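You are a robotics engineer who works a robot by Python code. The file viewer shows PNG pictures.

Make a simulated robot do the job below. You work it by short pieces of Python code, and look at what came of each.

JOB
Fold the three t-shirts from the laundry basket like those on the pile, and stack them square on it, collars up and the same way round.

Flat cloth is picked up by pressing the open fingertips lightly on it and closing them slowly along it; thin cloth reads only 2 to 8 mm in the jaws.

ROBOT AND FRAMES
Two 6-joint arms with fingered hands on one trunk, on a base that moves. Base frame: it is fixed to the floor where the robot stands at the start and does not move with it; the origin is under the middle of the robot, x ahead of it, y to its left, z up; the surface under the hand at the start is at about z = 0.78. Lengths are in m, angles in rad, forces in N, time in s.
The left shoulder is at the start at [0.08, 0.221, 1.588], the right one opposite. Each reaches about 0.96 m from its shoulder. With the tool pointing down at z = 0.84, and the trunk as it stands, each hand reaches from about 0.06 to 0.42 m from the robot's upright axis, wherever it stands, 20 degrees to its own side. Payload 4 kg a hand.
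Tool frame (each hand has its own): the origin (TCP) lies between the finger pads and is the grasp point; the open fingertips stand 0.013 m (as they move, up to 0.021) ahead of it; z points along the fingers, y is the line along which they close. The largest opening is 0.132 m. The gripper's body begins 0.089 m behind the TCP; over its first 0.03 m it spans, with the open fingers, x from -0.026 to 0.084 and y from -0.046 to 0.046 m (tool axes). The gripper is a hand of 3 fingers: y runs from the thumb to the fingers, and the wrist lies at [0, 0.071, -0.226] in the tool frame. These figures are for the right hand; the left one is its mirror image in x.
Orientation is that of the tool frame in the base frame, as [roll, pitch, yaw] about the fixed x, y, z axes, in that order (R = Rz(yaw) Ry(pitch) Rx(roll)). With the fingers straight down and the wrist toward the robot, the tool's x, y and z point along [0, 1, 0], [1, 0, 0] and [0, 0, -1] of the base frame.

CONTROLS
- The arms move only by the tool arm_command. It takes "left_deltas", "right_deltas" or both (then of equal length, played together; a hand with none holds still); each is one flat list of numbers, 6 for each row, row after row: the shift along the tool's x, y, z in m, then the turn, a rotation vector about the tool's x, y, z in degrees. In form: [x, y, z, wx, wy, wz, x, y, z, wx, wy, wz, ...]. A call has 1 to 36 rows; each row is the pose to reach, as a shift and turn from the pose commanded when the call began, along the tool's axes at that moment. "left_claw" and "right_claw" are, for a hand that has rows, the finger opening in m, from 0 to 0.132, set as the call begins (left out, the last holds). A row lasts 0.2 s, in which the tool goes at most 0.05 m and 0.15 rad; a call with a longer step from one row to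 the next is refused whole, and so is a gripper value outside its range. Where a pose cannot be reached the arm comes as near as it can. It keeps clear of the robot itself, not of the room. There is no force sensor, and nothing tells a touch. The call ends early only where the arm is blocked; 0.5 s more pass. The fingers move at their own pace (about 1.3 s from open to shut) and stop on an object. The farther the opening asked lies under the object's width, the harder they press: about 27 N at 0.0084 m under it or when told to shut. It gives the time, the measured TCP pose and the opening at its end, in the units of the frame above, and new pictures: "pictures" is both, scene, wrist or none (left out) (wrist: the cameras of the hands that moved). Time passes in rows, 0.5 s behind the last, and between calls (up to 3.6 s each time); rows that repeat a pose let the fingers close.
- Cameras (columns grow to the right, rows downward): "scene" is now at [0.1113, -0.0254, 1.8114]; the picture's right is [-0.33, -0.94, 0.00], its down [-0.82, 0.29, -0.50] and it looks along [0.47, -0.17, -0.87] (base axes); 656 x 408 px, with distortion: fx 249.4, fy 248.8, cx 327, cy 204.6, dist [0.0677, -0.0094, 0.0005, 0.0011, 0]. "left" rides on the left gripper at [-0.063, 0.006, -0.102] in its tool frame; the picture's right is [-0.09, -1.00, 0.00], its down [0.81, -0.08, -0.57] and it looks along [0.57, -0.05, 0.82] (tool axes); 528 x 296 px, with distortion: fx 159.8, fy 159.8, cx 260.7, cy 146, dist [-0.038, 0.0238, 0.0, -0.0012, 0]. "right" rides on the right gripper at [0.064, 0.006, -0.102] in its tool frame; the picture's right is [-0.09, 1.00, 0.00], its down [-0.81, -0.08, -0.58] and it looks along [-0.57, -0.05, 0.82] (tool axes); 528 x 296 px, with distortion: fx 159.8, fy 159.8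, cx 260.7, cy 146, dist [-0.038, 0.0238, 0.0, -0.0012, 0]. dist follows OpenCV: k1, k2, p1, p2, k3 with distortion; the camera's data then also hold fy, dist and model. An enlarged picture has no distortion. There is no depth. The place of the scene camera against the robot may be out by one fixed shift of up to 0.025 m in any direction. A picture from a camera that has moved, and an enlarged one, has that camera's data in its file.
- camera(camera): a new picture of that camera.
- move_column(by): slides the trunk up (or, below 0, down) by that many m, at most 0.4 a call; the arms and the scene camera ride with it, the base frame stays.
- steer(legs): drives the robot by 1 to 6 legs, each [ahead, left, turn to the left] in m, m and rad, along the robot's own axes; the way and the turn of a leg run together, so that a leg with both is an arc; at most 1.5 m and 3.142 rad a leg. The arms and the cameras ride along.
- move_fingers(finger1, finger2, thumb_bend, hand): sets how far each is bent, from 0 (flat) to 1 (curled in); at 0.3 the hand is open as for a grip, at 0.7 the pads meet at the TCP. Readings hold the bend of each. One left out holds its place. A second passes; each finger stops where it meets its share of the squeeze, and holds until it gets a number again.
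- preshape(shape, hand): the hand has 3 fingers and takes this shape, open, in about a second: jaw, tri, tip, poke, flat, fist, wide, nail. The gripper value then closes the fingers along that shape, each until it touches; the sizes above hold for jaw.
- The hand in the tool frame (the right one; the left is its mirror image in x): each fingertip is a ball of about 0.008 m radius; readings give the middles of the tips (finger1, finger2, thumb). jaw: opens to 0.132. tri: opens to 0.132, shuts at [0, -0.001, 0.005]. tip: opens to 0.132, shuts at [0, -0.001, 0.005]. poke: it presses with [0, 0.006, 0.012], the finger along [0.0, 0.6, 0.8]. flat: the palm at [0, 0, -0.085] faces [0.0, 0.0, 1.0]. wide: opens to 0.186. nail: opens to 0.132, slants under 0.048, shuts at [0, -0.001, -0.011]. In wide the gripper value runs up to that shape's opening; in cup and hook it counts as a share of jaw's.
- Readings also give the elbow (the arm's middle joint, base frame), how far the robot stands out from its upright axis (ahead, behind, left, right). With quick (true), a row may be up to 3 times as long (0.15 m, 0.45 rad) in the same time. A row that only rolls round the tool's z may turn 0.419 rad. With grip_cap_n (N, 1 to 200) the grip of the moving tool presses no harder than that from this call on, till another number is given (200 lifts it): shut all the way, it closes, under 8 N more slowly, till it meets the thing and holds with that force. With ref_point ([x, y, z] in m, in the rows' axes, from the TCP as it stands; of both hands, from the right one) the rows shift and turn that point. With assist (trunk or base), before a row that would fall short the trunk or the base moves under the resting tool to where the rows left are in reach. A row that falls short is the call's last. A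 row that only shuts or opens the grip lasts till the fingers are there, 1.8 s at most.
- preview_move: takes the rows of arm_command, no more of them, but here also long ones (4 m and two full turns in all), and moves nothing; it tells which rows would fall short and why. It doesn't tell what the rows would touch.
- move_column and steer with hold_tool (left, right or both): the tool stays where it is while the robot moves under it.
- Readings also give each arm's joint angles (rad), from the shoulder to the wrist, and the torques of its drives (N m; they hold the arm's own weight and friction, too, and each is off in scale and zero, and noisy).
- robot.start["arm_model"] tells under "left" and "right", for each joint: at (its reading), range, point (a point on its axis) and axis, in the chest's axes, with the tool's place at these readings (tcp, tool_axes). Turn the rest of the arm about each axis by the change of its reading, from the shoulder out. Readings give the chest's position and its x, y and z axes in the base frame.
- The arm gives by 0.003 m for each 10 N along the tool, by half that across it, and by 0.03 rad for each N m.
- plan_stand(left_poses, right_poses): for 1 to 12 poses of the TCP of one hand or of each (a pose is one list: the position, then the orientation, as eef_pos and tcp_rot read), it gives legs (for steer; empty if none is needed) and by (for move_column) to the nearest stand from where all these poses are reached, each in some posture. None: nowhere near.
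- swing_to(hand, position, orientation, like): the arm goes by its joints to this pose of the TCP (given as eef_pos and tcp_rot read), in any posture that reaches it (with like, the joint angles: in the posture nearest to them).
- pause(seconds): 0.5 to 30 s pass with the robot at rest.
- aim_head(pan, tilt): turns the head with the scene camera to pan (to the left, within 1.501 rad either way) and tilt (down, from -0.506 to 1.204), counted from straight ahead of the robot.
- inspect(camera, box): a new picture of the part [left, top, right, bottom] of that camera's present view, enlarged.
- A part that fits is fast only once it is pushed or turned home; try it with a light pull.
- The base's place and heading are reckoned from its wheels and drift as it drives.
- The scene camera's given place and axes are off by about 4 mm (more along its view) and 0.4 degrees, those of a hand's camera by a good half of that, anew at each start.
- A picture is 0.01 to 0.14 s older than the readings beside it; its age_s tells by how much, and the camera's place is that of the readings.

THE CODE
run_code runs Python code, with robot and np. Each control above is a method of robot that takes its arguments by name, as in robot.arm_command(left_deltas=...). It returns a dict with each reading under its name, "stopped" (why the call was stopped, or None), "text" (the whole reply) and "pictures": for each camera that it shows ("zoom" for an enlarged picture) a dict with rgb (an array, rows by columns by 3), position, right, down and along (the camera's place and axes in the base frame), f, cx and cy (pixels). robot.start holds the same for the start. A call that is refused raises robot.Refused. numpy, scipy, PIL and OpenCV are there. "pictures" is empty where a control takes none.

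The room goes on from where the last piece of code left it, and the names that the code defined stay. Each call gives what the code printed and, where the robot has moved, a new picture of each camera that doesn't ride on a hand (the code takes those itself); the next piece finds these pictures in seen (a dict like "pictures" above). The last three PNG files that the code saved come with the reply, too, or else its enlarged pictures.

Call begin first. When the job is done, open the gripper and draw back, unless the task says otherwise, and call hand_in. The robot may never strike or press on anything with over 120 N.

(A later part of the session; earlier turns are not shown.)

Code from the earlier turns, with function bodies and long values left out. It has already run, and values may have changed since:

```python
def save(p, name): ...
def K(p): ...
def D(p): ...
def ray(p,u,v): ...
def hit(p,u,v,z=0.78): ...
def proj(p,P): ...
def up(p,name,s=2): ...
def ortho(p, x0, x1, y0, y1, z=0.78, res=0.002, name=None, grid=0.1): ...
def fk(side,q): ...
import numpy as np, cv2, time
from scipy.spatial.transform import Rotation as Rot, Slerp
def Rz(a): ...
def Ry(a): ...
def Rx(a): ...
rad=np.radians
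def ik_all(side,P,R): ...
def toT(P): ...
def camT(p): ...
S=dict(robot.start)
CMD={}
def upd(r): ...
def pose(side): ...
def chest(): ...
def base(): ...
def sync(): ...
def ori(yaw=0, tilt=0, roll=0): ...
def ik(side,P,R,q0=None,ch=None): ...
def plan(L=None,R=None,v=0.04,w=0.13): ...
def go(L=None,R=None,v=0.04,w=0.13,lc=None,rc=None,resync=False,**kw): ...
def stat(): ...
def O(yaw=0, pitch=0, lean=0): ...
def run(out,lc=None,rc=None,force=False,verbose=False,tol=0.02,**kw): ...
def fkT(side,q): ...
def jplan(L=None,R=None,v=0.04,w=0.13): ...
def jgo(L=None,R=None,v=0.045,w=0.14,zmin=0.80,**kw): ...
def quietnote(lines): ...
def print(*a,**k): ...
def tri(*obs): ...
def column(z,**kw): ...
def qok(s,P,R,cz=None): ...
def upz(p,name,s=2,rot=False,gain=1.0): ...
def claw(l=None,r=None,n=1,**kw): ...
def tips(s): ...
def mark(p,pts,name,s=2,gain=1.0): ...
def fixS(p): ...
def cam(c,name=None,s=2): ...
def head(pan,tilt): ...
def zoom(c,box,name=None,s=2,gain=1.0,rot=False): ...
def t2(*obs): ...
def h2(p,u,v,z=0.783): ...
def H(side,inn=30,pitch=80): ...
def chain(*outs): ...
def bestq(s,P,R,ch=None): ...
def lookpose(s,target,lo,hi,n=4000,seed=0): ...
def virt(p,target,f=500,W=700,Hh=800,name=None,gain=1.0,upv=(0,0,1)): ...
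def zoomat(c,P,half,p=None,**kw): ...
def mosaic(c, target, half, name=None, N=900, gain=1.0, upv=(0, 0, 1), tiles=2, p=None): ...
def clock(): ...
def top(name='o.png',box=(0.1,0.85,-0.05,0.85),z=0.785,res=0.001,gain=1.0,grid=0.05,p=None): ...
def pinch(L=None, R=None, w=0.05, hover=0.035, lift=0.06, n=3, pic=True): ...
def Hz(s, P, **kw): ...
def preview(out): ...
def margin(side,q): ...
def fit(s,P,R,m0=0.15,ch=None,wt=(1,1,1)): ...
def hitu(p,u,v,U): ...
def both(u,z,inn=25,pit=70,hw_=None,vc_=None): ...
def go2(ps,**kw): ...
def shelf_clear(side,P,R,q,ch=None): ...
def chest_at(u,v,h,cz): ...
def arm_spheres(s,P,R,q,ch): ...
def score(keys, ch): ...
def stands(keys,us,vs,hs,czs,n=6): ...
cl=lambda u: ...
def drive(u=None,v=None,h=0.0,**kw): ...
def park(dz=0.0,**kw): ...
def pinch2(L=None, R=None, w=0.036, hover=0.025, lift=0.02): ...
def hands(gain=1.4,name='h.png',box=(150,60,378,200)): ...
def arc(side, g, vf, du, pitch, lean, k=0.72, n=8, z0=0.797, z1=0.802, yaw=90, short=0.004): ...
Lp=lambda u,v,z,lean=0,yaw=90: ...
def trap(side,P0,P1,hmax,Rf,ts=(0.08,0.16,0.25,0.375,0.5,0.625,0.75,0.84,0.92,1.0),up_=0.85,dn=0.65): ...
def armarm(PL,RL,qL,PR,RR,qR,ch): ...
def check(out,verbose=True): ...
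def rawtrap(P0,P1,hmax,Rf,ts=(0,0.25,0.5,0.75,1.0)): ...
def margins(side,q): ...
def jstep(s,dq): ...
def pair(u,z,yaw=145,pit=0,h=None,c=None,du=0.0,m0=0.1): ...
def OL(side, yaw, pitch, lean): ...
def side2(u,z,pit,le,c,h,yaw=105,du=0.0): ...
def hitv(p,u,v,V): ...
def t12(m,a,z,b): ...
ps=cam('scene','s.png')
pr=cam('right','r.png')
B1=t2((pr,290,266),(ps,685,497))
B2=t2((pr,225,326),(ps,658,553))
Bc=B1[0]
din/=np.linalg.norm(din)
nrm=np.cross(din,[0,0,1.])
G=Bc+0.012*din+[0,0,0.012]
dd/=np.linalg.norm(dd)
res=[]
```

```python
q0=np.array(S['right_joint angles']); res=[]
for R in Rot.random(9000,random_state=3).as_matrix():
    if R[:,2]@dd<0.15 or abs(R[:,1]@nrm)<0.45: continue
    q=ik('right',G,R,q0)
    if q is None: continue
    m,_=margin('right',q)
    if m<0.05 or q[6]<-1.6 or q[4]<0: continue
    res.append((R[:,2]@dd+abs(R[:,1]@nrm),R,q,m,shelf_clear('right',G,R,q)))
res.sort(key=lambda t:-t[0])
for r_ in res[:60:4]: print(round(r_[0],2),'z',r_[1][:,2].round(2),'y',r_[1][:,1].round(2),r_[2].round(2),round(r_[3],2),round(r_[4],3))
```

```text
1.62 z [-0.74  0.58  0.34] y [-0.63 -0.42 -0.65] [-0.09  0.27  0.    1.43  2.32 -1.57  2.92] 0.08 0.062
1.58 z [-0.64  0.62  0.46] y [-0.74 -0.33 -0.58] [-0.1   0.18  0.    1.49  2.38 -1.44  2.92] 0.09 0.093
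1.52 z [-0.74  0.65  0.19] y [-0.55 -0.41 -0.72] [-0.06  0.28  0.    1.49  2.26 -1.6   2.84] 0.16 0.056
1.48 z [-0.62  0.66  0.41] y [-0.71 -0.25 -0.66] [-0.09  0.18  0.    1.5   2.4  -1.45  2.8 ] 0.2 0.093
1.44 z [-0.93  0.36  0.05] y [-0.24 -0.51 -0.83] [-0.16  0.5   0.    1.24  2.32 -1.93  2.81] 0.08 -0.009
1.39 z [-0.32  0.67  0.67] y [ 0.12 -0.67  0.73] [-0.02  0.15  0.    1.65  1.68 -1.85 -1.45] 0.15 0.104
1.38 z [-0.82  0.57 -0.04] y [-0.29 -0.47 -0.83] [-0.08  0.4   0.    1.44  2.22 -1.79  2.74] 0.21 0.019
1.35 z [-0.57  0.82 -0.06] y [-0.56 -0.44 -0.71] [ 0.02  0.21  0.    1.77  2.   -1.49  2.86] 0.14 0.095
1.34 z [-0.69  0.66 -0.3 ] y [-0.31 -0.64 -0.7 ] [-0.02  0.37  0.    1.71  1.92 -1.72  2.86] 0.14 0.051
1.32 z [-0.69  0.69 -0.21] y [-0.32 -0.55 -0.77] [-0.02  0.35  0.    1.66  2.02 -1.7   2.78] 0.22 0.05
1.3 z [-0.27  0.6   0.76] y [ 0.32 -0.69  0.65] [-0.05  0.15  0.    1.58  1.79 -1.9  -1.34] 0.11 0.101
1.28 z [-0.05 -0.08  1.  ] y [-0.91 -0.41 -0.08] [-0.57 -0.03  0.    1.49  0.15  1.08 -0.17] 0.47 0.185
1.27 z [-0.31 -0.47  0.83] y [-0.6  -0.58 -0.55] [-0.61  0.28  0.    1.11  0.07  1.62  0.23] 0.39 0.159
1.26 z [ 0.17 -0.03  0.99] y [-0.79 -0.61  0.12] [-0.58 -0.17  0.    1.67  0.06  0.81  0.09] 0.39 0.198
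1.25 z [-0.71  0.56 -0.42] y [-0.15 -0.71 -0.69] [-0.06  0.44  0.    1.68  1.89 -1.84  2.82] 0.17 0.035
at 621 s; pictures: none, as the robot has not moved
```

```python
for az in (70,85,100,110,120):
    row=[]
    for pit in (70,90,110):
        for roll in (-25,0,25):
            R=H('right',az,pit)@Rz(rad(roll)); q=ik('right',G,R,q0)
            if q is None: row.append('  -  '); continue
            q2=ik('right',G-0.08*R[:,2],R,q)
            row.append('%5.2f/%5.2f'%(margin('right',q)[0],-9 if q2 is None else margin('right',q2)[0]))
    print(az,row)
R=H('right',95,90); print(R.round(2), ik('right',G,R,q0))
```

```text
70 ['-0.23/-0.35', '-0.04/-0.16', ' 0.18/ 0.06', '-0.02/-0.21', ' 0.08/-0.11', ' 0.25/ 0.06', ' 0.13/-0.08', ' 0.14/-0.08', ' 0.23/ 0.02']
85 ['-0.39/-0.49', '-0.22/-0.31', '-0.01/-0.10', '-0.22/-0.38', '-0.12/-0.28', ' 0.05/-0.10', '-0.09/-0.28', '-0.07/-0.26', ' 0.04/-0.15']
100 ['-0.55/-0.64', '-0.40/-0.48', '-0.19/-0.26', '-0.40/-0.55', '-0.31/-0.45', '-0.14/-0.27', '-0.29/-0.47', '-0.26/-0.44', '-0.14/-0.31']
110 ['-0.65/-0.75', '-0.51/-0.59', '-0.30/-0.38', '-0.52/-0.66', '-0.43/-0.57', '-0.26/-0.38', '-0.42/-0.59', '-0.39/-0.56', '-0.25/-0.42']
120 ['-0.76/-0.86', '-0.63/-0.71', '-0.42/-0.49', '-0.64/-0.78', '-0.55/-0.69', '-0.37/-0.50', '-0.55/-0.71', '-0.51/-0.69', '-0.35/-0.53']
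[[-0.    1.   -0.09]
 [ 0.    0.09  1.  ]
 [ 1.    0.   -0.  ]] [ 0.02721619  0.24234262  0.          1.83166422  2.03481864 -2.25719131  0.66897748]
at 621 s; pictures: none, as the robot has not moved
```

```python
PL,RL=CMD['left']; qL=np.array(S['left_joint angles'])
for u in (0.26,0.30,0.34):
  for v in (0.42,0.50,0.58):
    best=None
    for a in range(0,-80,-5):
        P=np.array([u,v,1.68]); q=ik('left',P,Rz(rad(a))@RL,qL)
        if q is None or margin('left',q)[0]<0.05: continue
        G2=P+Rz(rad(a))@(G-PL)
        for az in range(60,130,5):
            for pit,roll in((90,25),(110,25),(110,0)):
                R=H('right',az,pit)@Rz(rad(roll)); q1=ik('right',G2,R,q0); q2=ik('right',G2-0.06*R[:,2],R,q0)
                if q1 is None or q2 is None or min(margin('right',q1)[0],margin('right',q2)[0])<0.03: continue
                if best is None or az-a>best[0]: best=(az-a,a,az,pit,roll,G2.round(3))
    print(u,v,best)
```

```text
0.26 0.42 None
0.26 0.5 (150, -75, 75, 110, 25, array([0.176, 0.471, 1.276]))
0.26 0.58 (180, -75, 105, 90, 25, array([0.176, 0.551, 1.276]))
0.3 0.42 None
0.3 0.5 (70, 0, 70, 90, 25, array([0.306, 0.412, 1.276]))
0.3 0.58 (180, -75, 105, 90, 25, array([0.216, 0.551, 1.276]))
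0.34 0.42 None
0.34 0.5 (75, -5, 70, 90, 25, array([0.338, 0.411, 1.276]))
0.34 0.58 None
at 621 s; pictures: none, as the robot has not moved
```

```python
b0=base().copy()
drive(u=b0[0]-0.12); stat()
sh=np.r_[(base()-b0)[:2],0]; G=G+sh; Bc=Bc+sh; print(G)
zt=np.array([-0.62,0.50,0.55]); zt/=np.linalg.norm(zt); yt=-nrm-(-nrm@zt)*zt; yt/=np.linalg.norm(yt); Rg=np.c_[np.cross(yt,zt),yt,zt]; print(Rg.round(2))
for d in (0,0.05,0.09,0.12):
    q,m=bestq('right',G-d*zt,Rg); print(d,q.round(2),round(m,2),round(shelf_clear('right',G-d*zt,Rg,q),3))
o=jplan(None,(G-0.09*zt,Rg),0.045,0.14); print(check(o))
print(np.array([p for p,_ in o['right']])[::3].round(3))
```

```text
left [0.259  0.5011 1.6786] err [0. 0. 0.] ang 0.0 w 0.0 q [ 0.08  1.15  0.    1.7   2.68 -1.9   1.5 ]
right [0.242  0.1628 1.2513] err [0. 0. 0.] ang 0.0 w 0.1304 q [ 0.94 -0.31  0.    2.35  1.92 -1.88  0.9 ]
base [-0.169  0.423  0.004] chest z 1.4998 t 623.6
[0.26721968 0.41304379 1.2763    ]
[[-0.52 -0.56 -0.64]
 [ 0.25 -0.82  0.52]
 [-0.82  0.11  0.57]]
0 [-0.07  0.21  0.    1.51  1.95 -1.57 -2.48] 0.44 0.198
0.05 [-0.01  0.3   0.    1.31  1.95 -1.66 -2.57] 0.34 0.166
0.09 [ 0.03  0.39  0.    1.11  1.94 -1.74 -2.65] 0.27 0.141
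0.12 [ 0.06  0.47  0.    0.93  1.92 -1.8  -2.74] 0.21 0.123
  right: n=24 margin 0.14 (j5, row 0) shelf 0.141 (row 23) jump 0.15 
  arm-arm 0.265 row 23 
True
[[0.255 0.162 1.256]
 [0.288 0.161 1.271]
 [0.312 0.17  1.286]
 [0.326 0.187 1.295]
 [0.332 0.212 1.297]
 [0.333 0.244 1.289]
 [0.33  0.283 1.271]
 [0.327 0.331 1.245]]
at 624 s; pictures: scene
```

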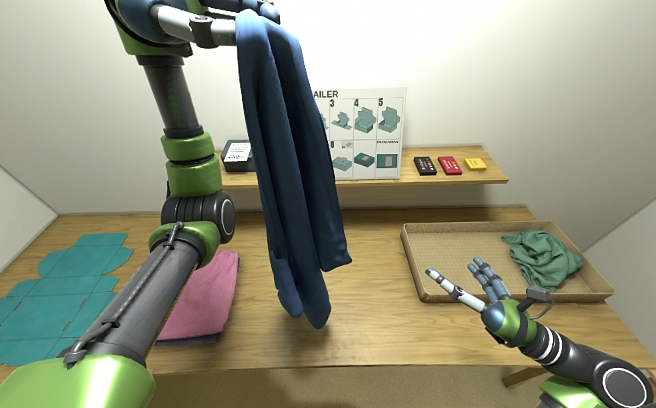

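```python
jgo(R=(G-0.10*zt,Rg),rc=0.08); stat()
ps=cam('scene','s.png'); pr=cam('right','r.png')
zs=zoom('scene',[285,200,420,310],'zs.png',gain=1.5)
```

```text
left [0.2579 0.501  1.6795] err [-0.0011 -0.      0.0009] ang 0.002 w 0.0 q [ 0.08  1.15  0.    1.71  2.68 -1.89  1.5 ]
right [0.3283 0.3638 1.2203] err [-0.003   0.0024  0.0008] ang 0.004 w 0.0794 q [ 0.04  0.4   0.    1.09  1.94 -1.76 -2.66]
base [-0.169  0.423  0.004] chest z 1.5 t 633.0
at 633 s; pictures: scene, s.png, r.png, zs.png
```

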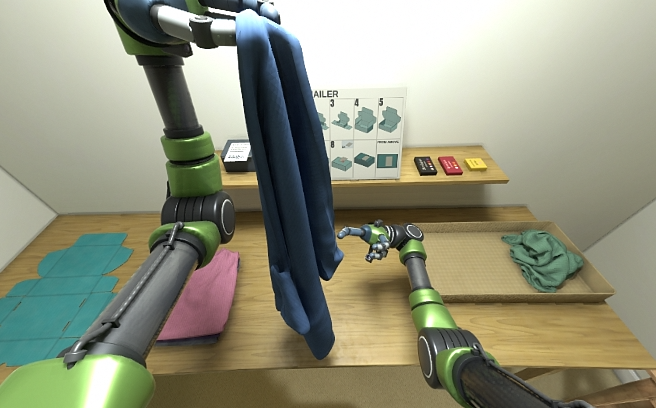

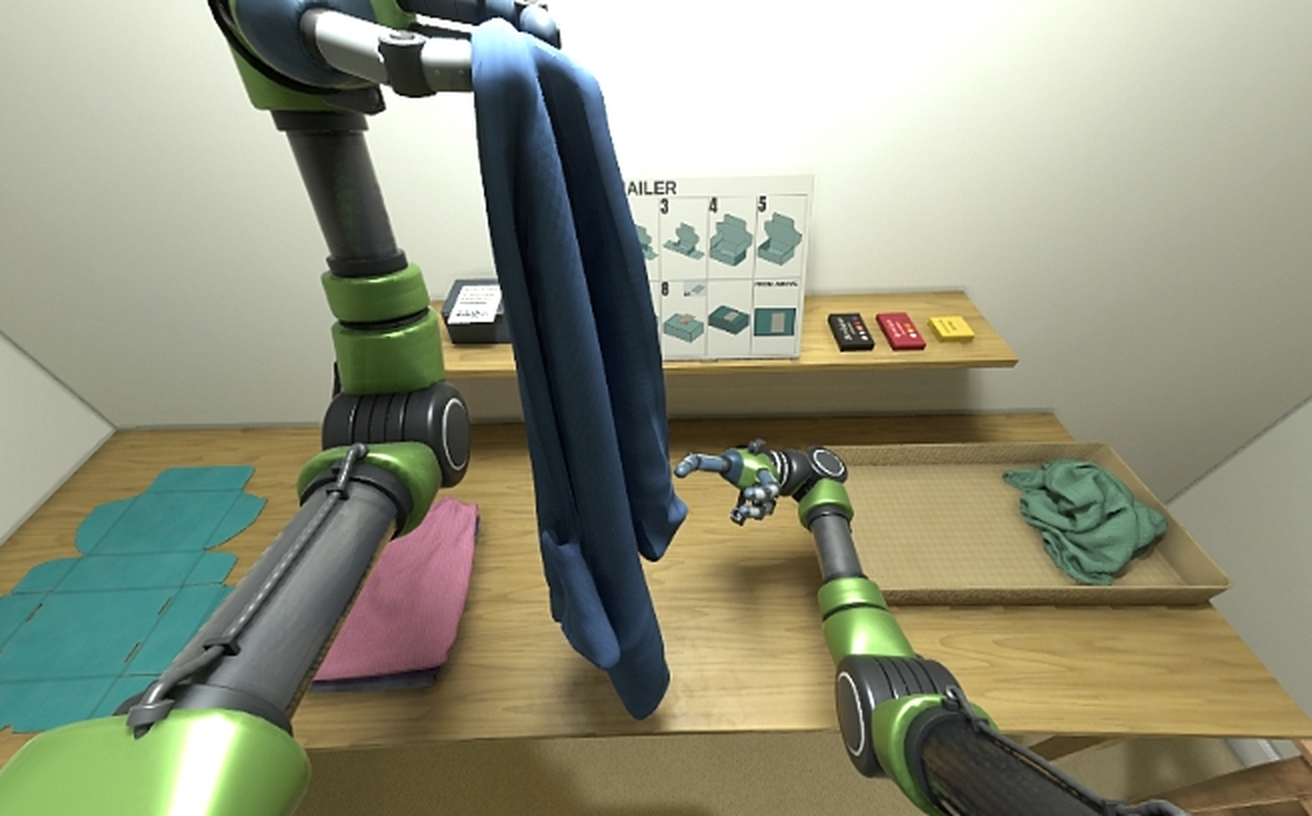

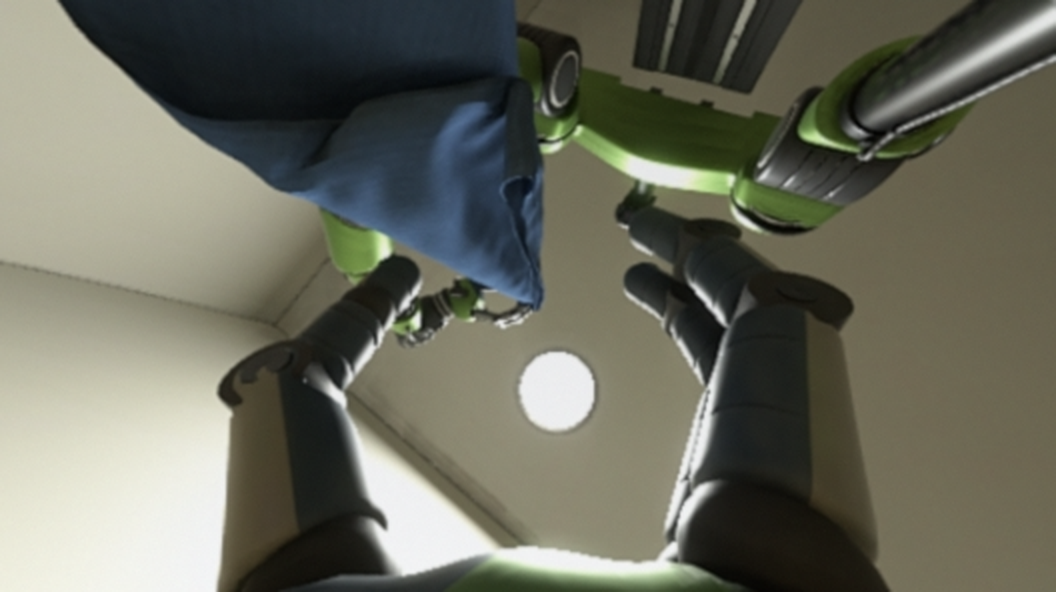

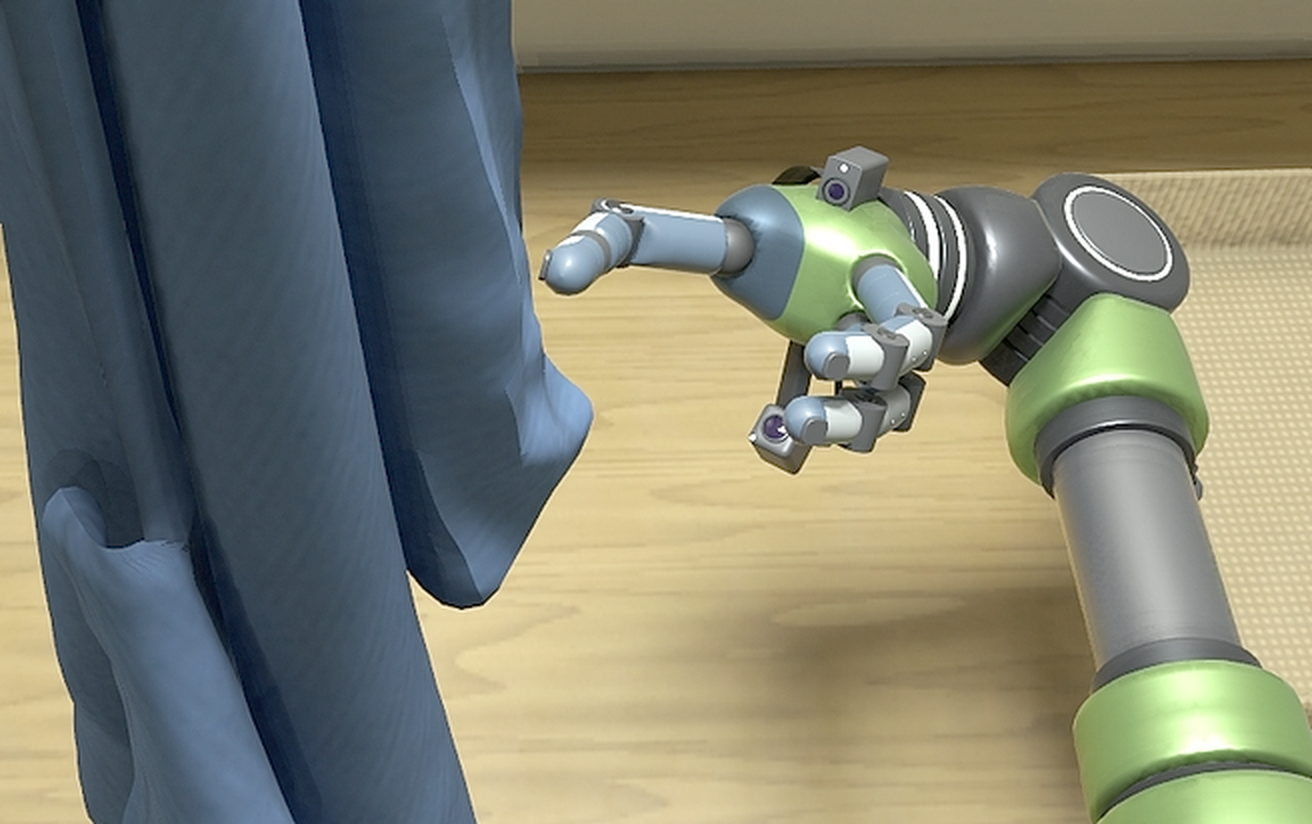

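```python
B1=t2((pr,516,183),(ps,686,508)); B2=t2((pr,517,80),(ps,653,560)); print(B1,B2)
zr=zoom('right',[190,20,330,170],'zr.png',gain=1.8)
```

```text
(array([0.2772, 0.4042, 1.249 ]), [0.0003, 0.0003]) (array([0.2143, 0.4417, 1.2457]), [0.0002, 0.0002])
at 633 s; pictures: zr.png
```

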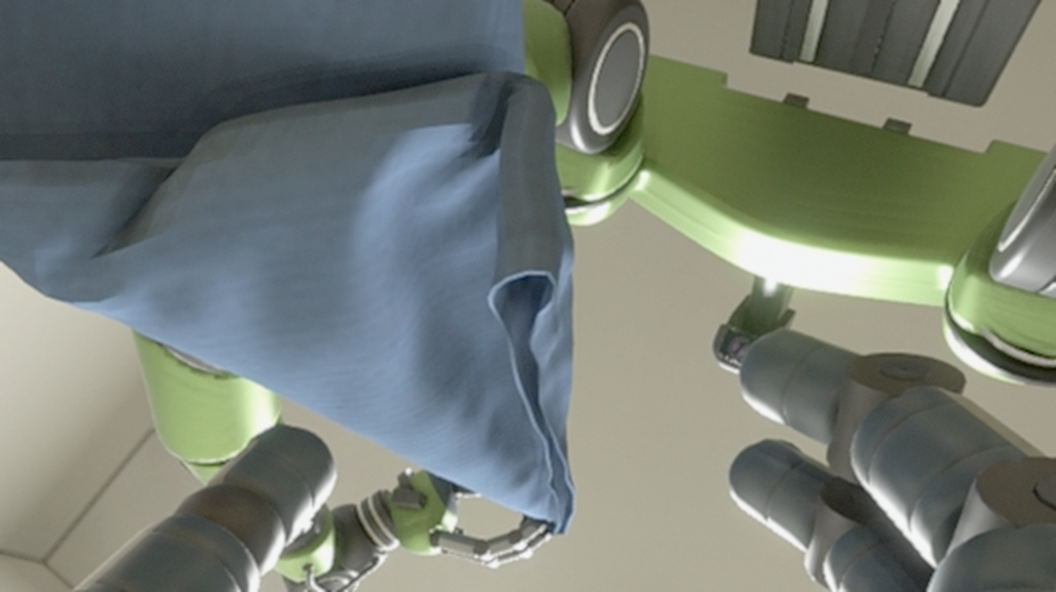

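```python
din=B2[0]-B1[0]; din[2]=0; din/=np.linalg.norm(din)
G=B1[0]+0.017*din+[0,0,0.013]
go(R=[(G-0.06*zt,Rg),(G,Rg)],v=0.02,rc=0.06)
zr=zoom('right',[170,40,350,190],'zr.png',gain=1.8)
claw(r=0.0,n=6); stat(); print(S['right_bend'])
zr=zoom('right',[170,40,350,190],'zr2.png',gain=1.8)
zs=zoom('scene',[285,200,420,310],'zs.png',gain=1.5)
```

```text
left [0.2574 0.5008 1.6794] err [-0.0016 -0.0003  0.0008] ang 0.002 w 0.0 q [ 0.08  1.15  0.    1.71  2.68 -1.89  1.5 ]
right [0.2619 0.4106 1.2619] err [-0.0007 -0.0023 -0.0001] ang 0.002 w 0.0 q [-0.06  0.19  0.    1.51  1.95 -1.58 -2.5 ]
base [-0.169  0.423  0.004] chest z 1.5002 t 638.7
[0.72, 0.72, 0.7]
at 639 s; pictures: scene, zr.png, zr2.png, zs.png
```

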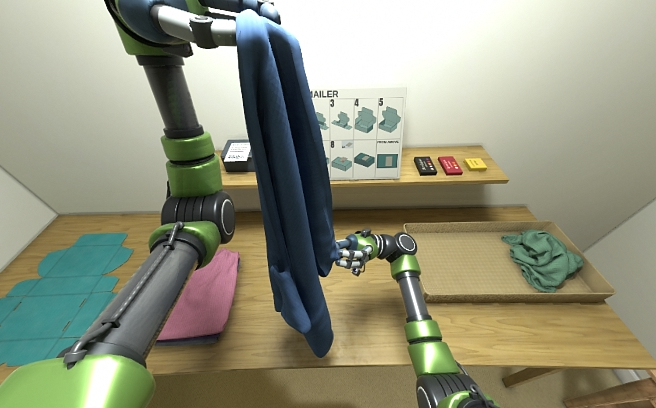

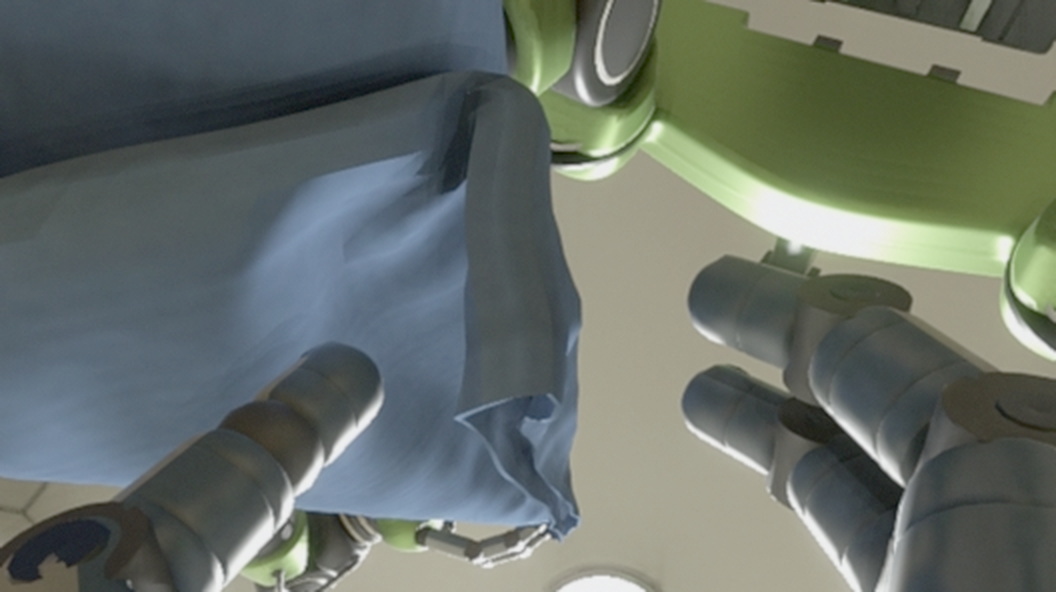

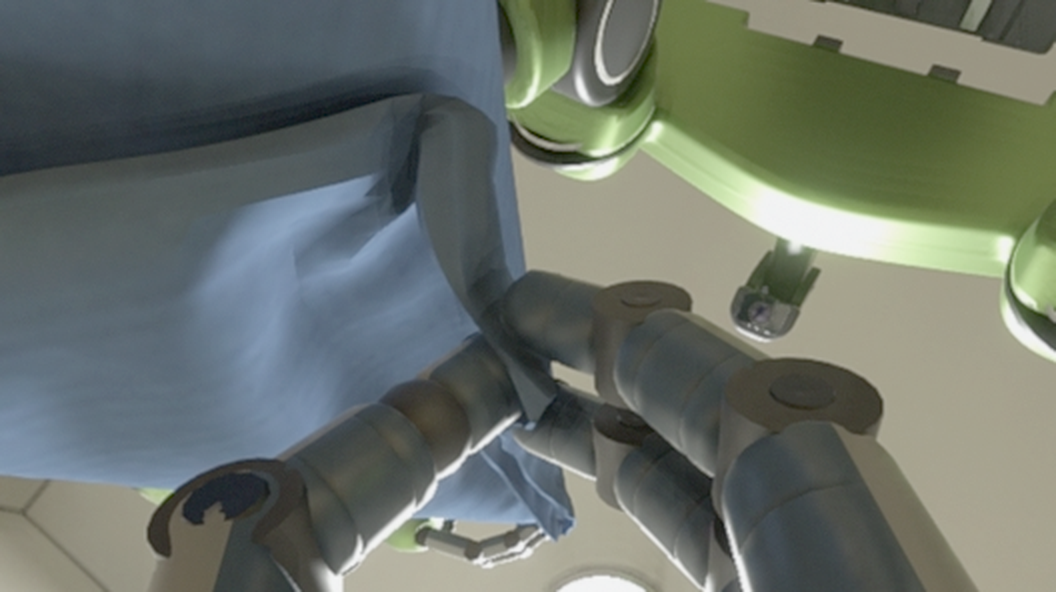

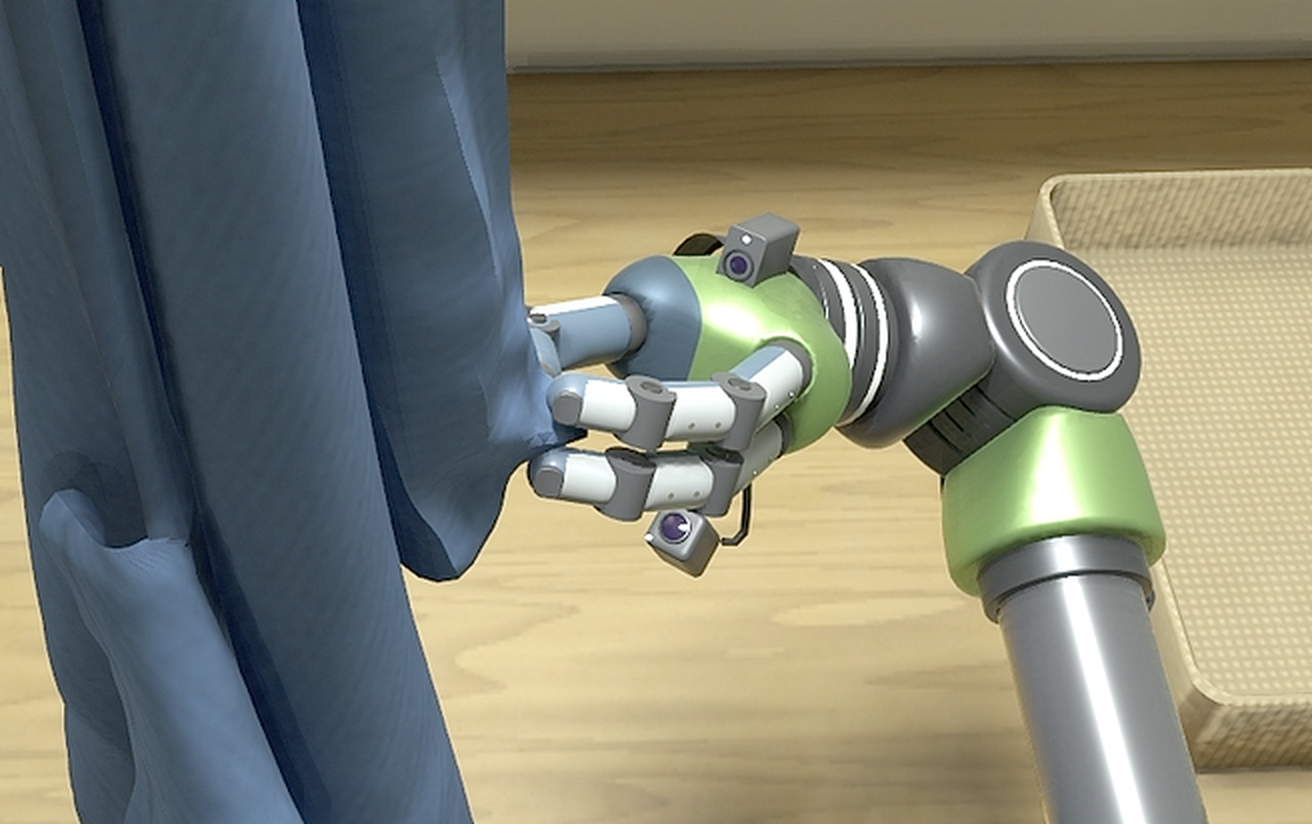

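```python
b=base(); vc=0.44; hw=0.208
Lf=fit('left',[b[0]+0.50,vc+hw,1.58],H('left',45,85))
for roll in (180,150,120,90,0,-90,-120,-150):
    R=H('right',45,85)@Rz(rad(roll)); q=ik('right',np.array([b[0]+0.50,vc-hw,1.58]),R,np.array(S['right_joint angles']))
    print(roll,R[:,1].round(2),None if q is None else (q.round(2),round(margin('right',q)[0],2)))
print(Lf[0],bestq('left',*Lf))
```

```text
180 [-0.71  0.71 -0.  ] (array([ 0.37,  0.79,  0.  ,  2.66,  0.47, -1.91, -1.49]), np.float64(-0.1))
150 [-0.64  0.58 -0.5 ] (array([ 0.39,  0.64,  0.  ,  2.68,  0.54, -1.46, -1.95]), np.float64(-0.11))
120 [-0.41  0.3  -0.86] (array([ 0.44,  0.53,  0.  ,  2.63,  0.83, -1.07, -2.52]), np.float64(-0.06))
90 [-0.06 -0.06 -1.  ] (array([ 0.49,  0.51,  0.  ,  2.53,  1.33, -0.93,  3.02]), np.float64(-0.02))
0 [ 0.71 -0.71  0.  ] (array([ 0.53,  0.79,  0.  ,  2.27,  2.  , -1.67,  1.55]), np.float64(0.29))
-90 [0.06 0.06 1.  ] (array([ 0.45,  1.  ,  0.  ,  2.38,  1.46, -2.41,  0.33]), np.float64(-0.4))
-120 [-0.3   0.41  0.86] (array([ 0.4 ,  0.99,  0.  ,  2.48,  1.  , -2.45, -0.34]), np.float64(-0.44))
-150 [-0.58  0.64  0.5 ] (array([ 0.37,  0.91,  0.  ,  2.59,  0.61, -2.27, -0.99]), np.float64(-0.27))
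[0.330945 0.648    1.58    ] (array([ 0.58821108,  0.79895586,  0.        ,  2.20211846,  2.07325581, -1.70521591,  1.50075339]), np.float64(0.30191408879323767))
at 639 s; pictures: none, as the robot has not moved
```

```python
qr=np.array(S['right_joint angles'])
for z in (1.56,1.35,1.1):
  for az in (70,90,110):
    row=[]
    for pit in (60,90,120):
        for roll in (180,-150):
            R=H('right',az,pit)@Rz(rad(roll)); q=ik('right',np.array([b[0]+0.50,vc-hw,z]),R,qr)
            row.append('  -  ' if q is None else '%5.2f(j%d,%.1f)'%(*margin('right',q),q[6]))
    print(z,az,row)
ch=chest_at(-0.02,0.43,0,1.38)
for P in ([0.40,0.23,0.86],[0.6,0.23,0.83],[0.76,0.23,0.81]):
  for yaw in (180,150,120,90):
    row=[]
    for pit,le in ((20,0),(20,25),(40,0),(40,25)):
        R=O(yaw,pit,le); q,m=bestq('right',np.array(P),R,ch); row.append('  -  ' if q is None else '%5.2f(%.1f)'%(m,q[6]))
    print(P,yaw,row)
```

```text
1.56 70 ['-0.06(j5,-1.8)', '-0.41(j5,-1.4)', ' 0.14(j3,-1.6)', ' 0.12(j5,-1.2)', ' 0.12(j3,-1.6)', ' 0.15(j3,-1.2)']
1.56 90 [' 0.06(j5,-2.0)', '-0.28(j5,-1.6)', ' 0.40(j3,-1.8)', ' 0.15(j5,-1.4)', ' 0.35(j3,-1.8)', ' 0.40(j3,-1.3)']
1.56 110 [' 0.06(j5,-2.2)', '-0.25(j5,-1.8)', ' 0.40(j5,-2.0)', ' 0.08(j5,-1.6)', ' 0.59(j3,-1.9)', ' 0.43(j5,-1.5)']
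1.35 70 [' 0.12(j3,-2.2)', '-0.06(j5,-1.8)', ' 0.23(j3,-2.3)', ' 0.21(j3,-1.7)', ' 0.38(j2,-2.5)', ' 0.38(j3,-1.9)']
1.35 90 [' 0.24(j5,-2.4)', '-0.06(j5,-2.0)', ' 0.48(j3,-2.4)', ' 0.28(j5,-1.9)', ' 0.52(j6,-2.5)', ' 0.60(j5,-1.9)']
1.35 110 [' 0.13(j5,-2.6)', '-0.11(j5,-2.2)', ' 0.36(j5,-2.5)', ' 0.11(j5,-2.0)', ' 0.56(j6,-2.4)', ' 0.33(j5,-2.0)']
1.1 70 [' 0.17(j6,-2.8)', ' 0.43(j2,-2.2)', '-0.10(j6,-3.1)', ' 0.36(j2,-2.4)', ' 0.11(j6,2.9)', ' 0.30(j6,-2.7)']
1.1 90 ['-0.03(j6,-3.0)', ' 0.45(j5,-2.5)', '-0.11(j6,-3.1)', ' 0.44(j6,-2.6)', '-0.07(j6,3.1)', ' 0.34(j6,-2.7)']
1.1 110 ['-0.08(j6,3.1)', ' 0.26(j6,-2.7)', '-0.10(j6,3.1)', ' 0.28(j5,-2.7)', '-0.11(j6,3.1)', ' 0.25(j5,-2.7)']
[0.4, 0.23, 0.86] 180 [' 0.04(-3.0)', '-0.04(2.8)', ' 0.22(-2.0)', '-0.07(2.1)']
[0.4, 0.23, 0.86] 150 [' 0.25(-2.1)', ' 0.04(-2.5)', ' 0.36(-1.4)', ' 0.09(-1.7)']
[0.4, 0.23, 0.86] 120 [' 0.29(-1.7)', ' 0.12(-1.8)', ' 0.38(-1.1)', ' 0.16(-1.3)']
[0.4, 0.23, 0.86] 90 [' 0.26(-1.3)', ' 0.20(-1.4)', ' 0.34(-0.9)', ' 0.14(-1.1)']
[0.6, 0.23, 0.83] 180 ['-0.05(-3.1)', ' 0.01(3.0)', ' 0.28(-2.7)', ' 0.43(2.5)']
[0.6, 0.23, 0.83] 150 [' 0.63(-2.2)', ' 0.61(-2.4)', ' 0.45(-1.6)', ' 0.44(-1.8)']
[0.6, 0.23, 0.83] 120 [' 0.71(-1.7)', ' 0.72(-1.8)', ' 0.52(-1.3)', ' 0.50(-1.4)']
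[0.6, 0.23, 0.83] 90 [' 0.45(-1.3)', ' 0.52(-1.4)', ' 0.60(-1.0)', ' 0.59(-1.1)']
[0.76, 0.23, 0.81] 180 ['-0.04(-3.0)', ' 0.30(2.7)', ' 0.50(-0.8)', ' 0.64(1.3)']
[0.76, 0.23, 0.81] 150 [' 0.83(-2.0)', ' 0.66(-2.3)', ' 0.92(-1.2)', ' 0.95(-1.4)']
[0.76, 0.23, 0.81] 120 [' 0.65(-1.4)', ' 0.74(-1.7)', ' 0.86(-1.0)', ' 0.95(-1.2)']
[0.76, 0.23, 0.81] 90 ['  -  ', ' 0.47(-1.3)', ' 0.78(-0.8)', ' 0.90(-1.0)']
at 639 s; pictures: none, as the robot has not moved
```

```python
Lf=fit('left',[b[0]+0.50,vc+hw,1.57],H('left',50,85)); Rf_=(np.array([b[0]+0.50,vc-hw,1.57]),H('right',85,92)@Rz(rad(180)))
PL,RL=CMD['left']; PR,RR=CMD['right']
go(L=[(PL+[0.01,0.01,-0.02],RL),Lf],R=[(PR+[0.03,-0.04,0.03],RR),Rf_],v=0.03,w=0.11); stat()
upd(robot.pause(seconds=1.0))
ps=cam('scene','s.png'); hands()
```

```text
left [0.3297 0.6468 1.5715] err [-0.0012 -0.0012  0.0015] ang 0.004 w 0.0 q [ 0.58  0.79  0.    2.16  2.15 -1.74  1.47]
right [0.3302 0.2311 1.5691] err [-0.0007 -0.0009 -0.0009] ang 0.006 w 0.0 q [ 0.54  0.69  0.    2.25  1.32 -1.49 -1.75]
base [-0.169  0.423  0.004] chest z 1.5003 t 642.6
at 645 s; pictures: scene, s.png, h.png
```

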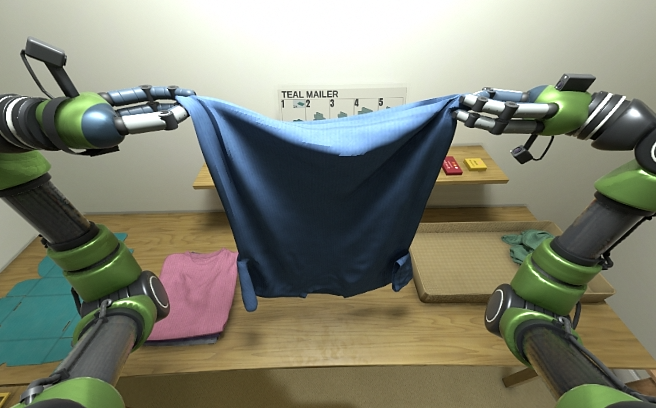

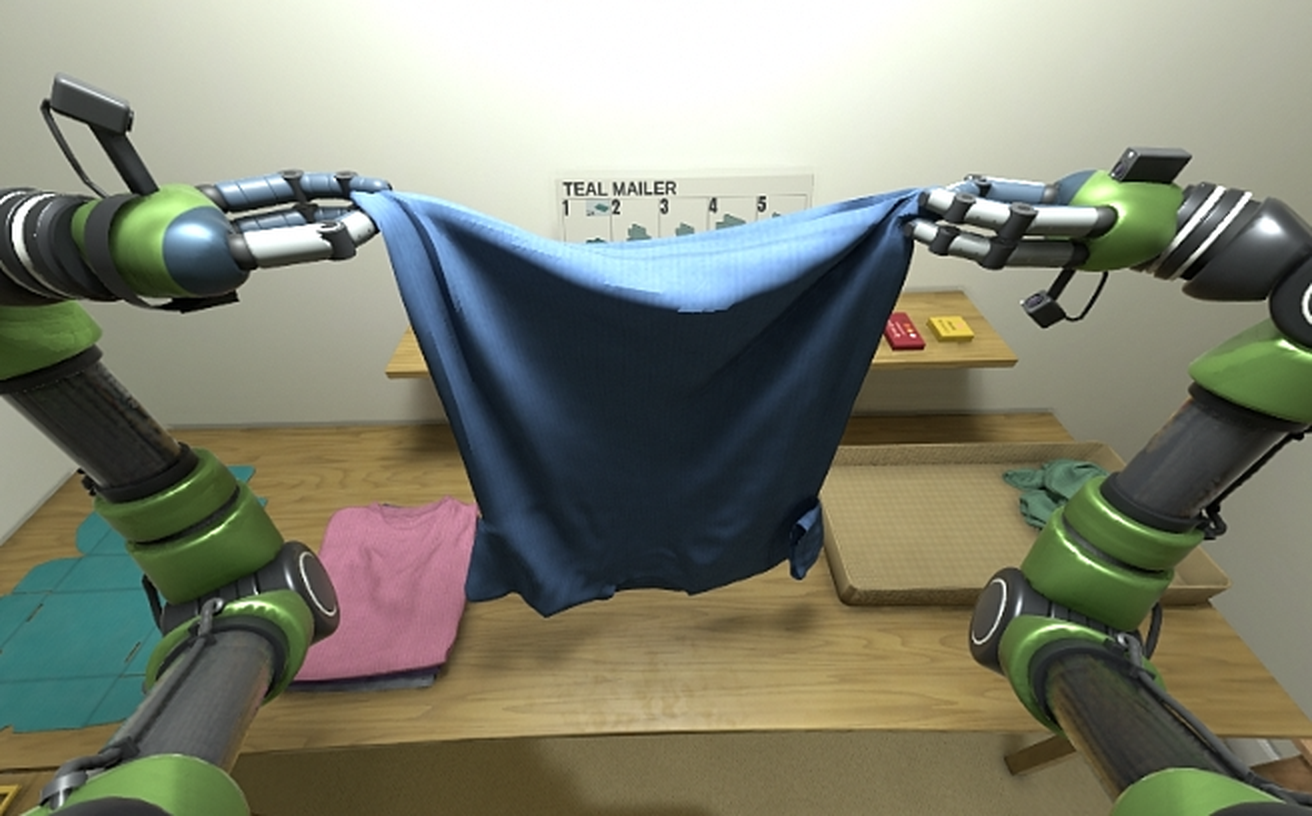

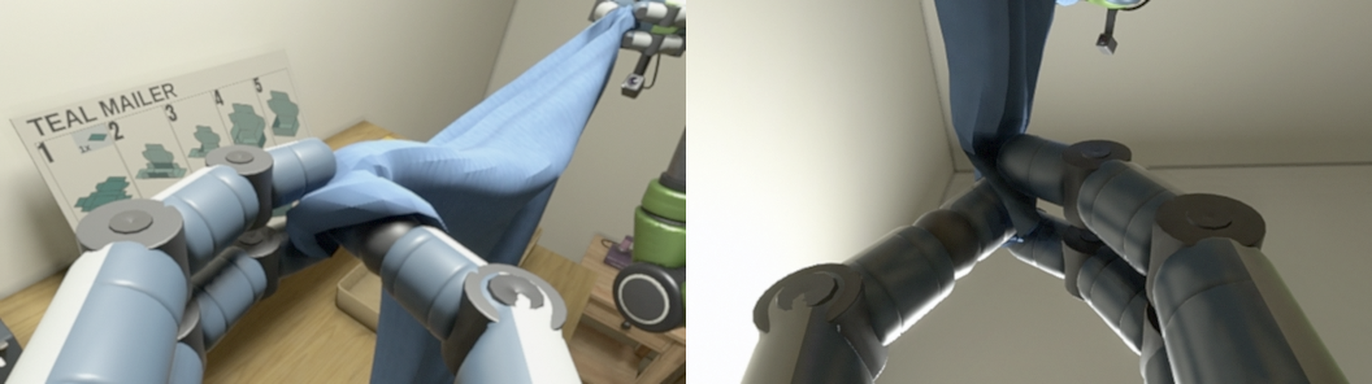

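```python
zs=zoom('scene',[270,240,390,315],'zs.png',gain=2.2)
zs=zoom('scene',[220,200,430,330],'zs2.png',gain=2.2)
```

```text
at 650 s; pictures: zs.png, zs2.png
```

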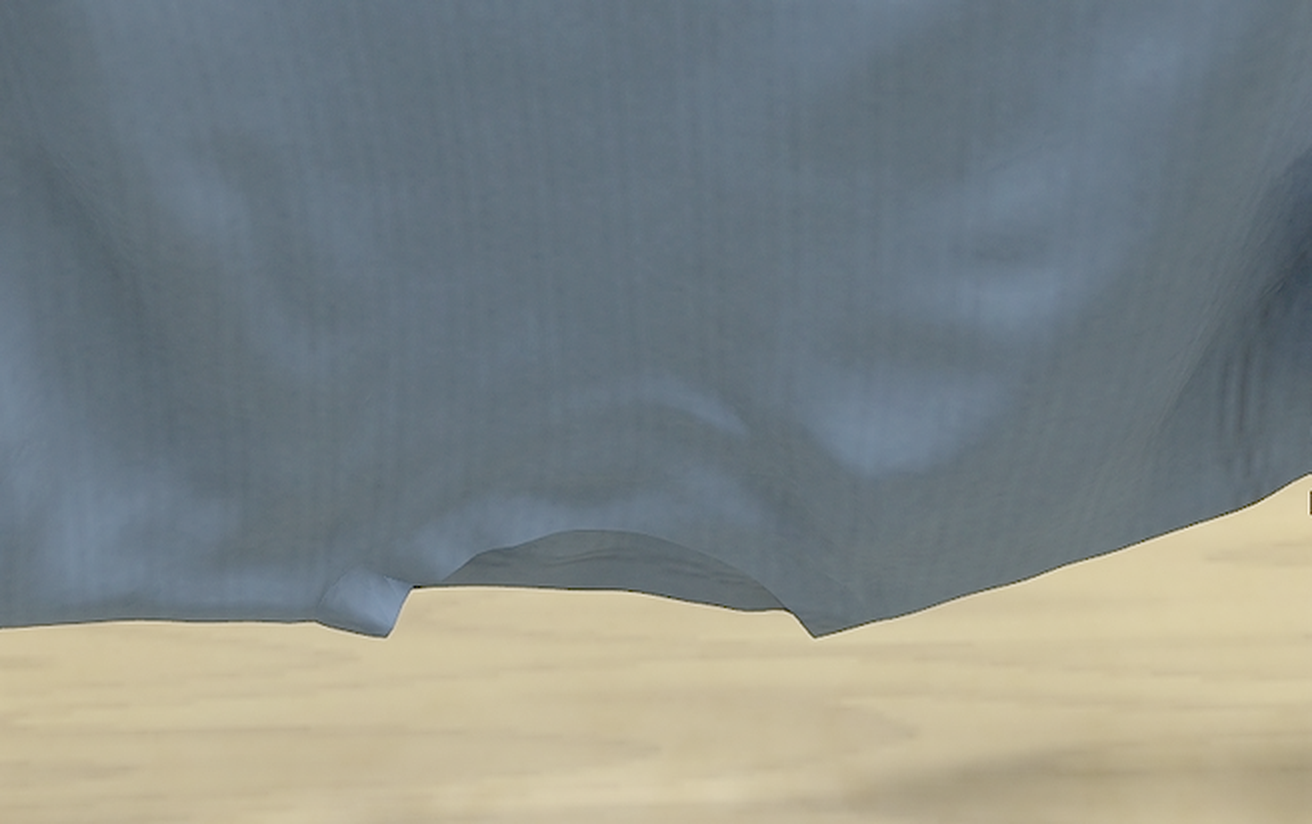

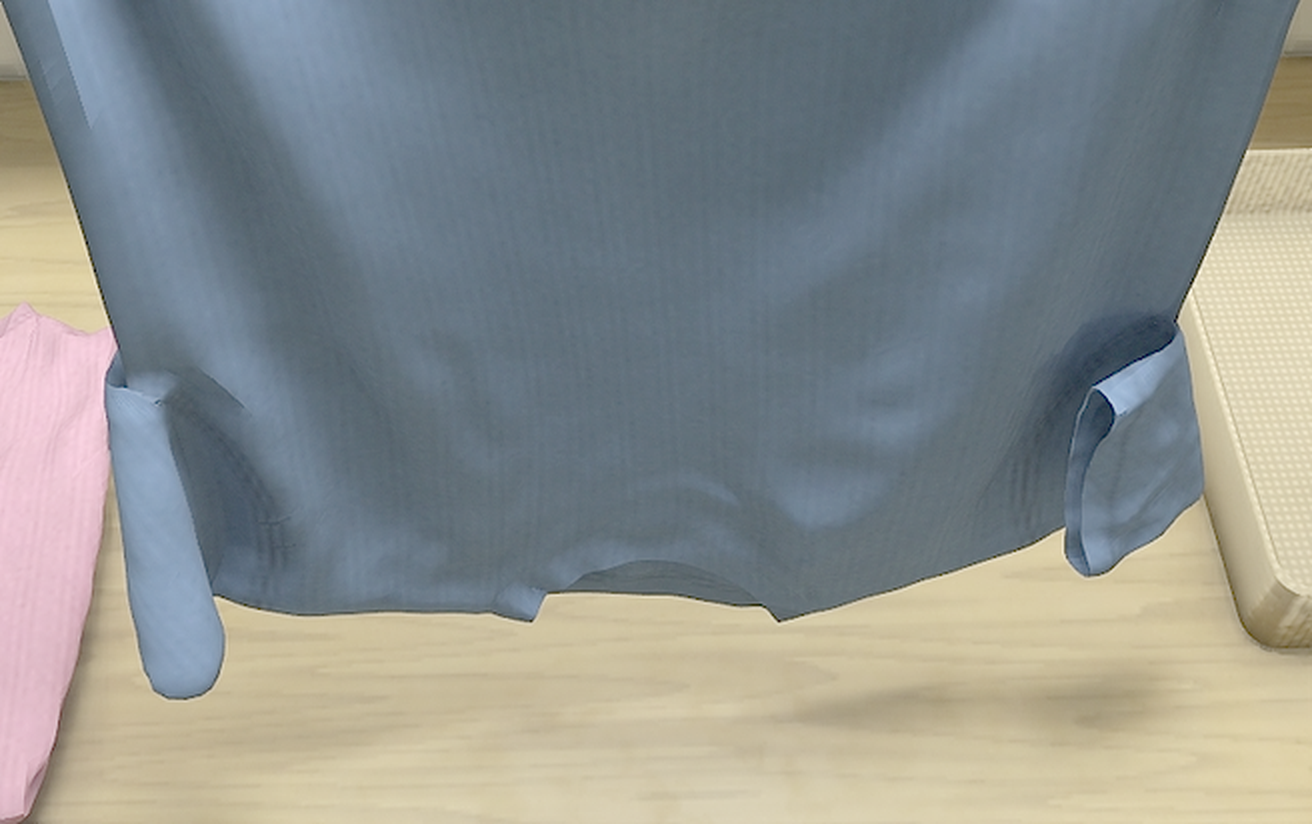

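```python
k1=[(([0.23,0.62,0.81],O(130,10,0)),([0.57,0.62,0.81],O(170,20,10))),(([0.22,0.45,0.95],O(125,25,0)),([0.55,0.45,0.95],O(160,35,20)))]
r1=stands(k1,[-0.2,-0.12,-0.05],[0.1,0.2,0.3,0.4],[15,30,45],[1.40,1.48,1.56])
print()
k2=[(([0.55,0.60,0.795],O(45,5,0)),([0.25,0.60,0.795],O(-135,0,0))),(([0.52,0.5,0.95],O(45,25,0)),([0.22,0.5,0.95],O(-135,15,0)))]
r2=stands(k2,[-0.2,-0.12,-0.05],[0.62,0.7,0.78,0.85],[-15,-30,-45],[1.40,1.48,1.56])
```

```text
[ 0.295 -0.05   0.3   45.     1.48   0.295  0.091  0.07 ]
[ 0.277 -0.05   0.2   45.     1.4    0.277  0.091  0.073]
[ 0.263 -0.12   0.3   30.     1.4    0.263  0.091  0.055]
[ 0.26  -0.12   0.3   45.     1.48   0.26   0.091  0.053]
[ 0.249 -0.12   0.3   45.     1.4    0.4    0.091  0.05 ]
[ 0.242 -0.05   0.4   30.     1.48   0.285  0.091  0.048]

[  0.389  -0.05    0.7   -45.      1.56    0.389   0.044   0.131]
[  0.382  -0.12    0.85  -45.      1.4     0.382   0.044   0.138]
[  0.373  -0.05    0.85  -45.      1.48    0.373   0.044   0.165]
[  0.373  -0.12    0.7   -45.      1.48    0.373   0.044   0.094]
[  0.37   -0.05    0.7   -45.      1.48    0.37    0.044   0.104]
[  0.35   -0.05    0.85  -45.      1.4     0.35    0.044   0.152]
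at 650 s; pictures: none, as the robot has not moved
```

```python
print({k:v for k,v in S.items() if 'stand' in k or 'out' in k})
chS=chest_at(-0.10,0.25,rad(40),1.50)
for P,R in (([0.20,0.22,1.56],None),([0.52,0.22,1.56],None)):
    print(chS[1].T@(np.array(P)-chS[0]))
for v_ in (0.22,0.3,0.36):
    print(v_,[ (chS[1].T@(np.array(P)-chS[0])).round(2) for P in ([0.20,v_,1.56],[0.52,v_,1.56])])
```

```text
{'stands out': [0.547, 0.29, 0.481, 0.473], 'right hand out of reach, approached as far as the arm can': "row 3 (row 3: the arm would meet the robot's body; short by 0.028 m and 0.07 rad)", "left joints allow a turn about the tool's z of": [0.524, -1.571], "right joints allow a turn about the tool's z of": [0.698, -1.047], 'left hand out of reach, approached as far as the arm can': 'row 3 (row 3: the arm would meet the other arm; short by 0.018 m and 0.0 rad)'}
[ 0.2055297  -0.21581762  0.06      ]
[ 0.45066393 -0.42150965  0.06      ]
0.22 [array([ 0.21, -0.22,  0.06]), array([ 0.45, -0.42,  0.06])]
0.3 [array([ 0.26, -0.15,  0.06]), array([ 0.5 , -0.36,  0.06])]
0.36 [array([ 0.3 , -0.11,  0.06]), array([ 0.54, -0.31,  0.06])]
at 650 s; pictures: none, as the robot has not moved
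```

```python
hh=rad(35)
def W(bs,s,P,R,cz=1.50): return fit(s,P,R,m0=0.15,ch=chest_at(bs[0],bs[1],hh,cz))
F180=Rz(rad(180))
bA=(-0.07,0.33); bB=(-0.07,0.16); bC=(-0.09,-0.03)
KA=[(W(bA,'left',[0.21,0.68,1.57],H('left',15,85)),W(bA,'right',[0.50,0.52,1.57],H('right',110,92)@F180)),
    (W(bA,'left',[0.21,0.66,1.28],H('left',0,65)),W(bA,'right',[0.50,0.52,1.28],H('right',95,65)@F180))]
KB=[(W(bB,'left',[0.22,0.47,1.04],O(120,35,15)),W(bB,'right',[0.51,0.36,1.04],O(175,15,30)))]
KC=[(W(bC,'left',[0.23,0.27,0.90],O(130,15,10)),W(bC,'right',[0.55,0.22,0.90],O(175,15,15))),
    (W(bC,'left',[0.23,0.21,0.812],O(130,10,0)),W(bC,'right',[0.58,0.20,0.812],O(175,15,10)))]
for bs,K in((bA,KA),(bB,KA[1:]),(bB,KB),(bC,KC)):
    for k in K:
        ch=chest_at(bs[0],bs[1],hh,1.5)
        if bs==bB and K is not KB: k=tuple((p+[0,-0.17,0],r) for p,r in k)
        print(bs,np.round(score([k],ch),3),[bestq(s,*t,ch)[0].round(2) for s,t in zip(('left','right'),k)])
```

```text
(-0.07, 0.33) [0.148 0.066 0.321] [array([ 0.44,  0.75,  0.  ,  2.42,  2.12, -1.65,  1.67]), array([ 0.38,  0.71,  0.  ,  2.17,  1.01, -1.4 , -1.77])]
(-0.07, 0.33) [0.141 0.066 0.3  ] [array([ 0.4 , -0.18,  0.  ,  2.42,  1.79, -1.86,  0.99]), array([ 0.27,  0.16,  0.  ,  2.29,  0.55, -1.3 , -2.23])]
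(-0.07, 0.16) [0.141 0.066 0.3  ] [array([ 0.4 , -0.18,  0.  ,  2.42,  1.79, -1.86,  0.99]), array([ 0.27,  0.16,  0.  ,  2.29,  0.55, -1.3 , -2.23])]
(-0.07, 0.16) [0.182 0.078 0.19 ] [array([-0.13, -0.43,  0.  ,  2.31,  0.81, -1.34,  1.32]), array([-0.14, -0.04,  0.  ,  1.99, -0.46, -1.03, -1.98])]
(-0.09, -0.03) [0.315 0.108 0.134] [array([-0.29, -0.24,  0.  ,  1.87,  0.64, -1.15,  1.69]), array([-0.2 ,  0.24,  0.  ,  1.29, -0.78, -0.86, -1.78])]
(-0.09, -0.03) [0.37  0.098 0.137] [array([-0.38, -0.17,  0.  ,  1.56,  0.79, -1.01,  1.68]), array([-0.16,  0.4 ,  0.  ,  0.79, -1.06, -0.66, -1.49])]
at 650 s; pictures: none, as the robot has not moved
```

```python
def rebase(t,bs,h):
    b=base(); Rr=Rz(b[2]-h); P=np.array(t[0],float)
    return (Rr@(P-[bs[0],bs[1],0])+[b[0],b[1],0],Rr@t[1])
go(L=rebase(KA[0][0],bA,hh),R=rebase(KA[0][1],bA,hh),v=0.025,w=0.1)
drive(bA[0],bA[1],hh); stat()
p=head(-0.55,0.9); cam('scene','s.png');
```

```text
left [0.2074 0.6811 1.573 ] err [0. 0. 0.] ang 0.0 w 0.0 q [ 0.43  0.77  0.    2.42  2.12 -1.63  1.7 ]
right [0.4977 0.5215 1.572 ] err [0. 0. 0.] ang 0.0 w 0.0 q [ 0.4   0.71  0.    2.19  1.03 -1.42 -1.75]
base [-0.067  0.329  0.624] chest z 1.4998 t 658.7
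at 661 s; pictures: scene, s.png
```

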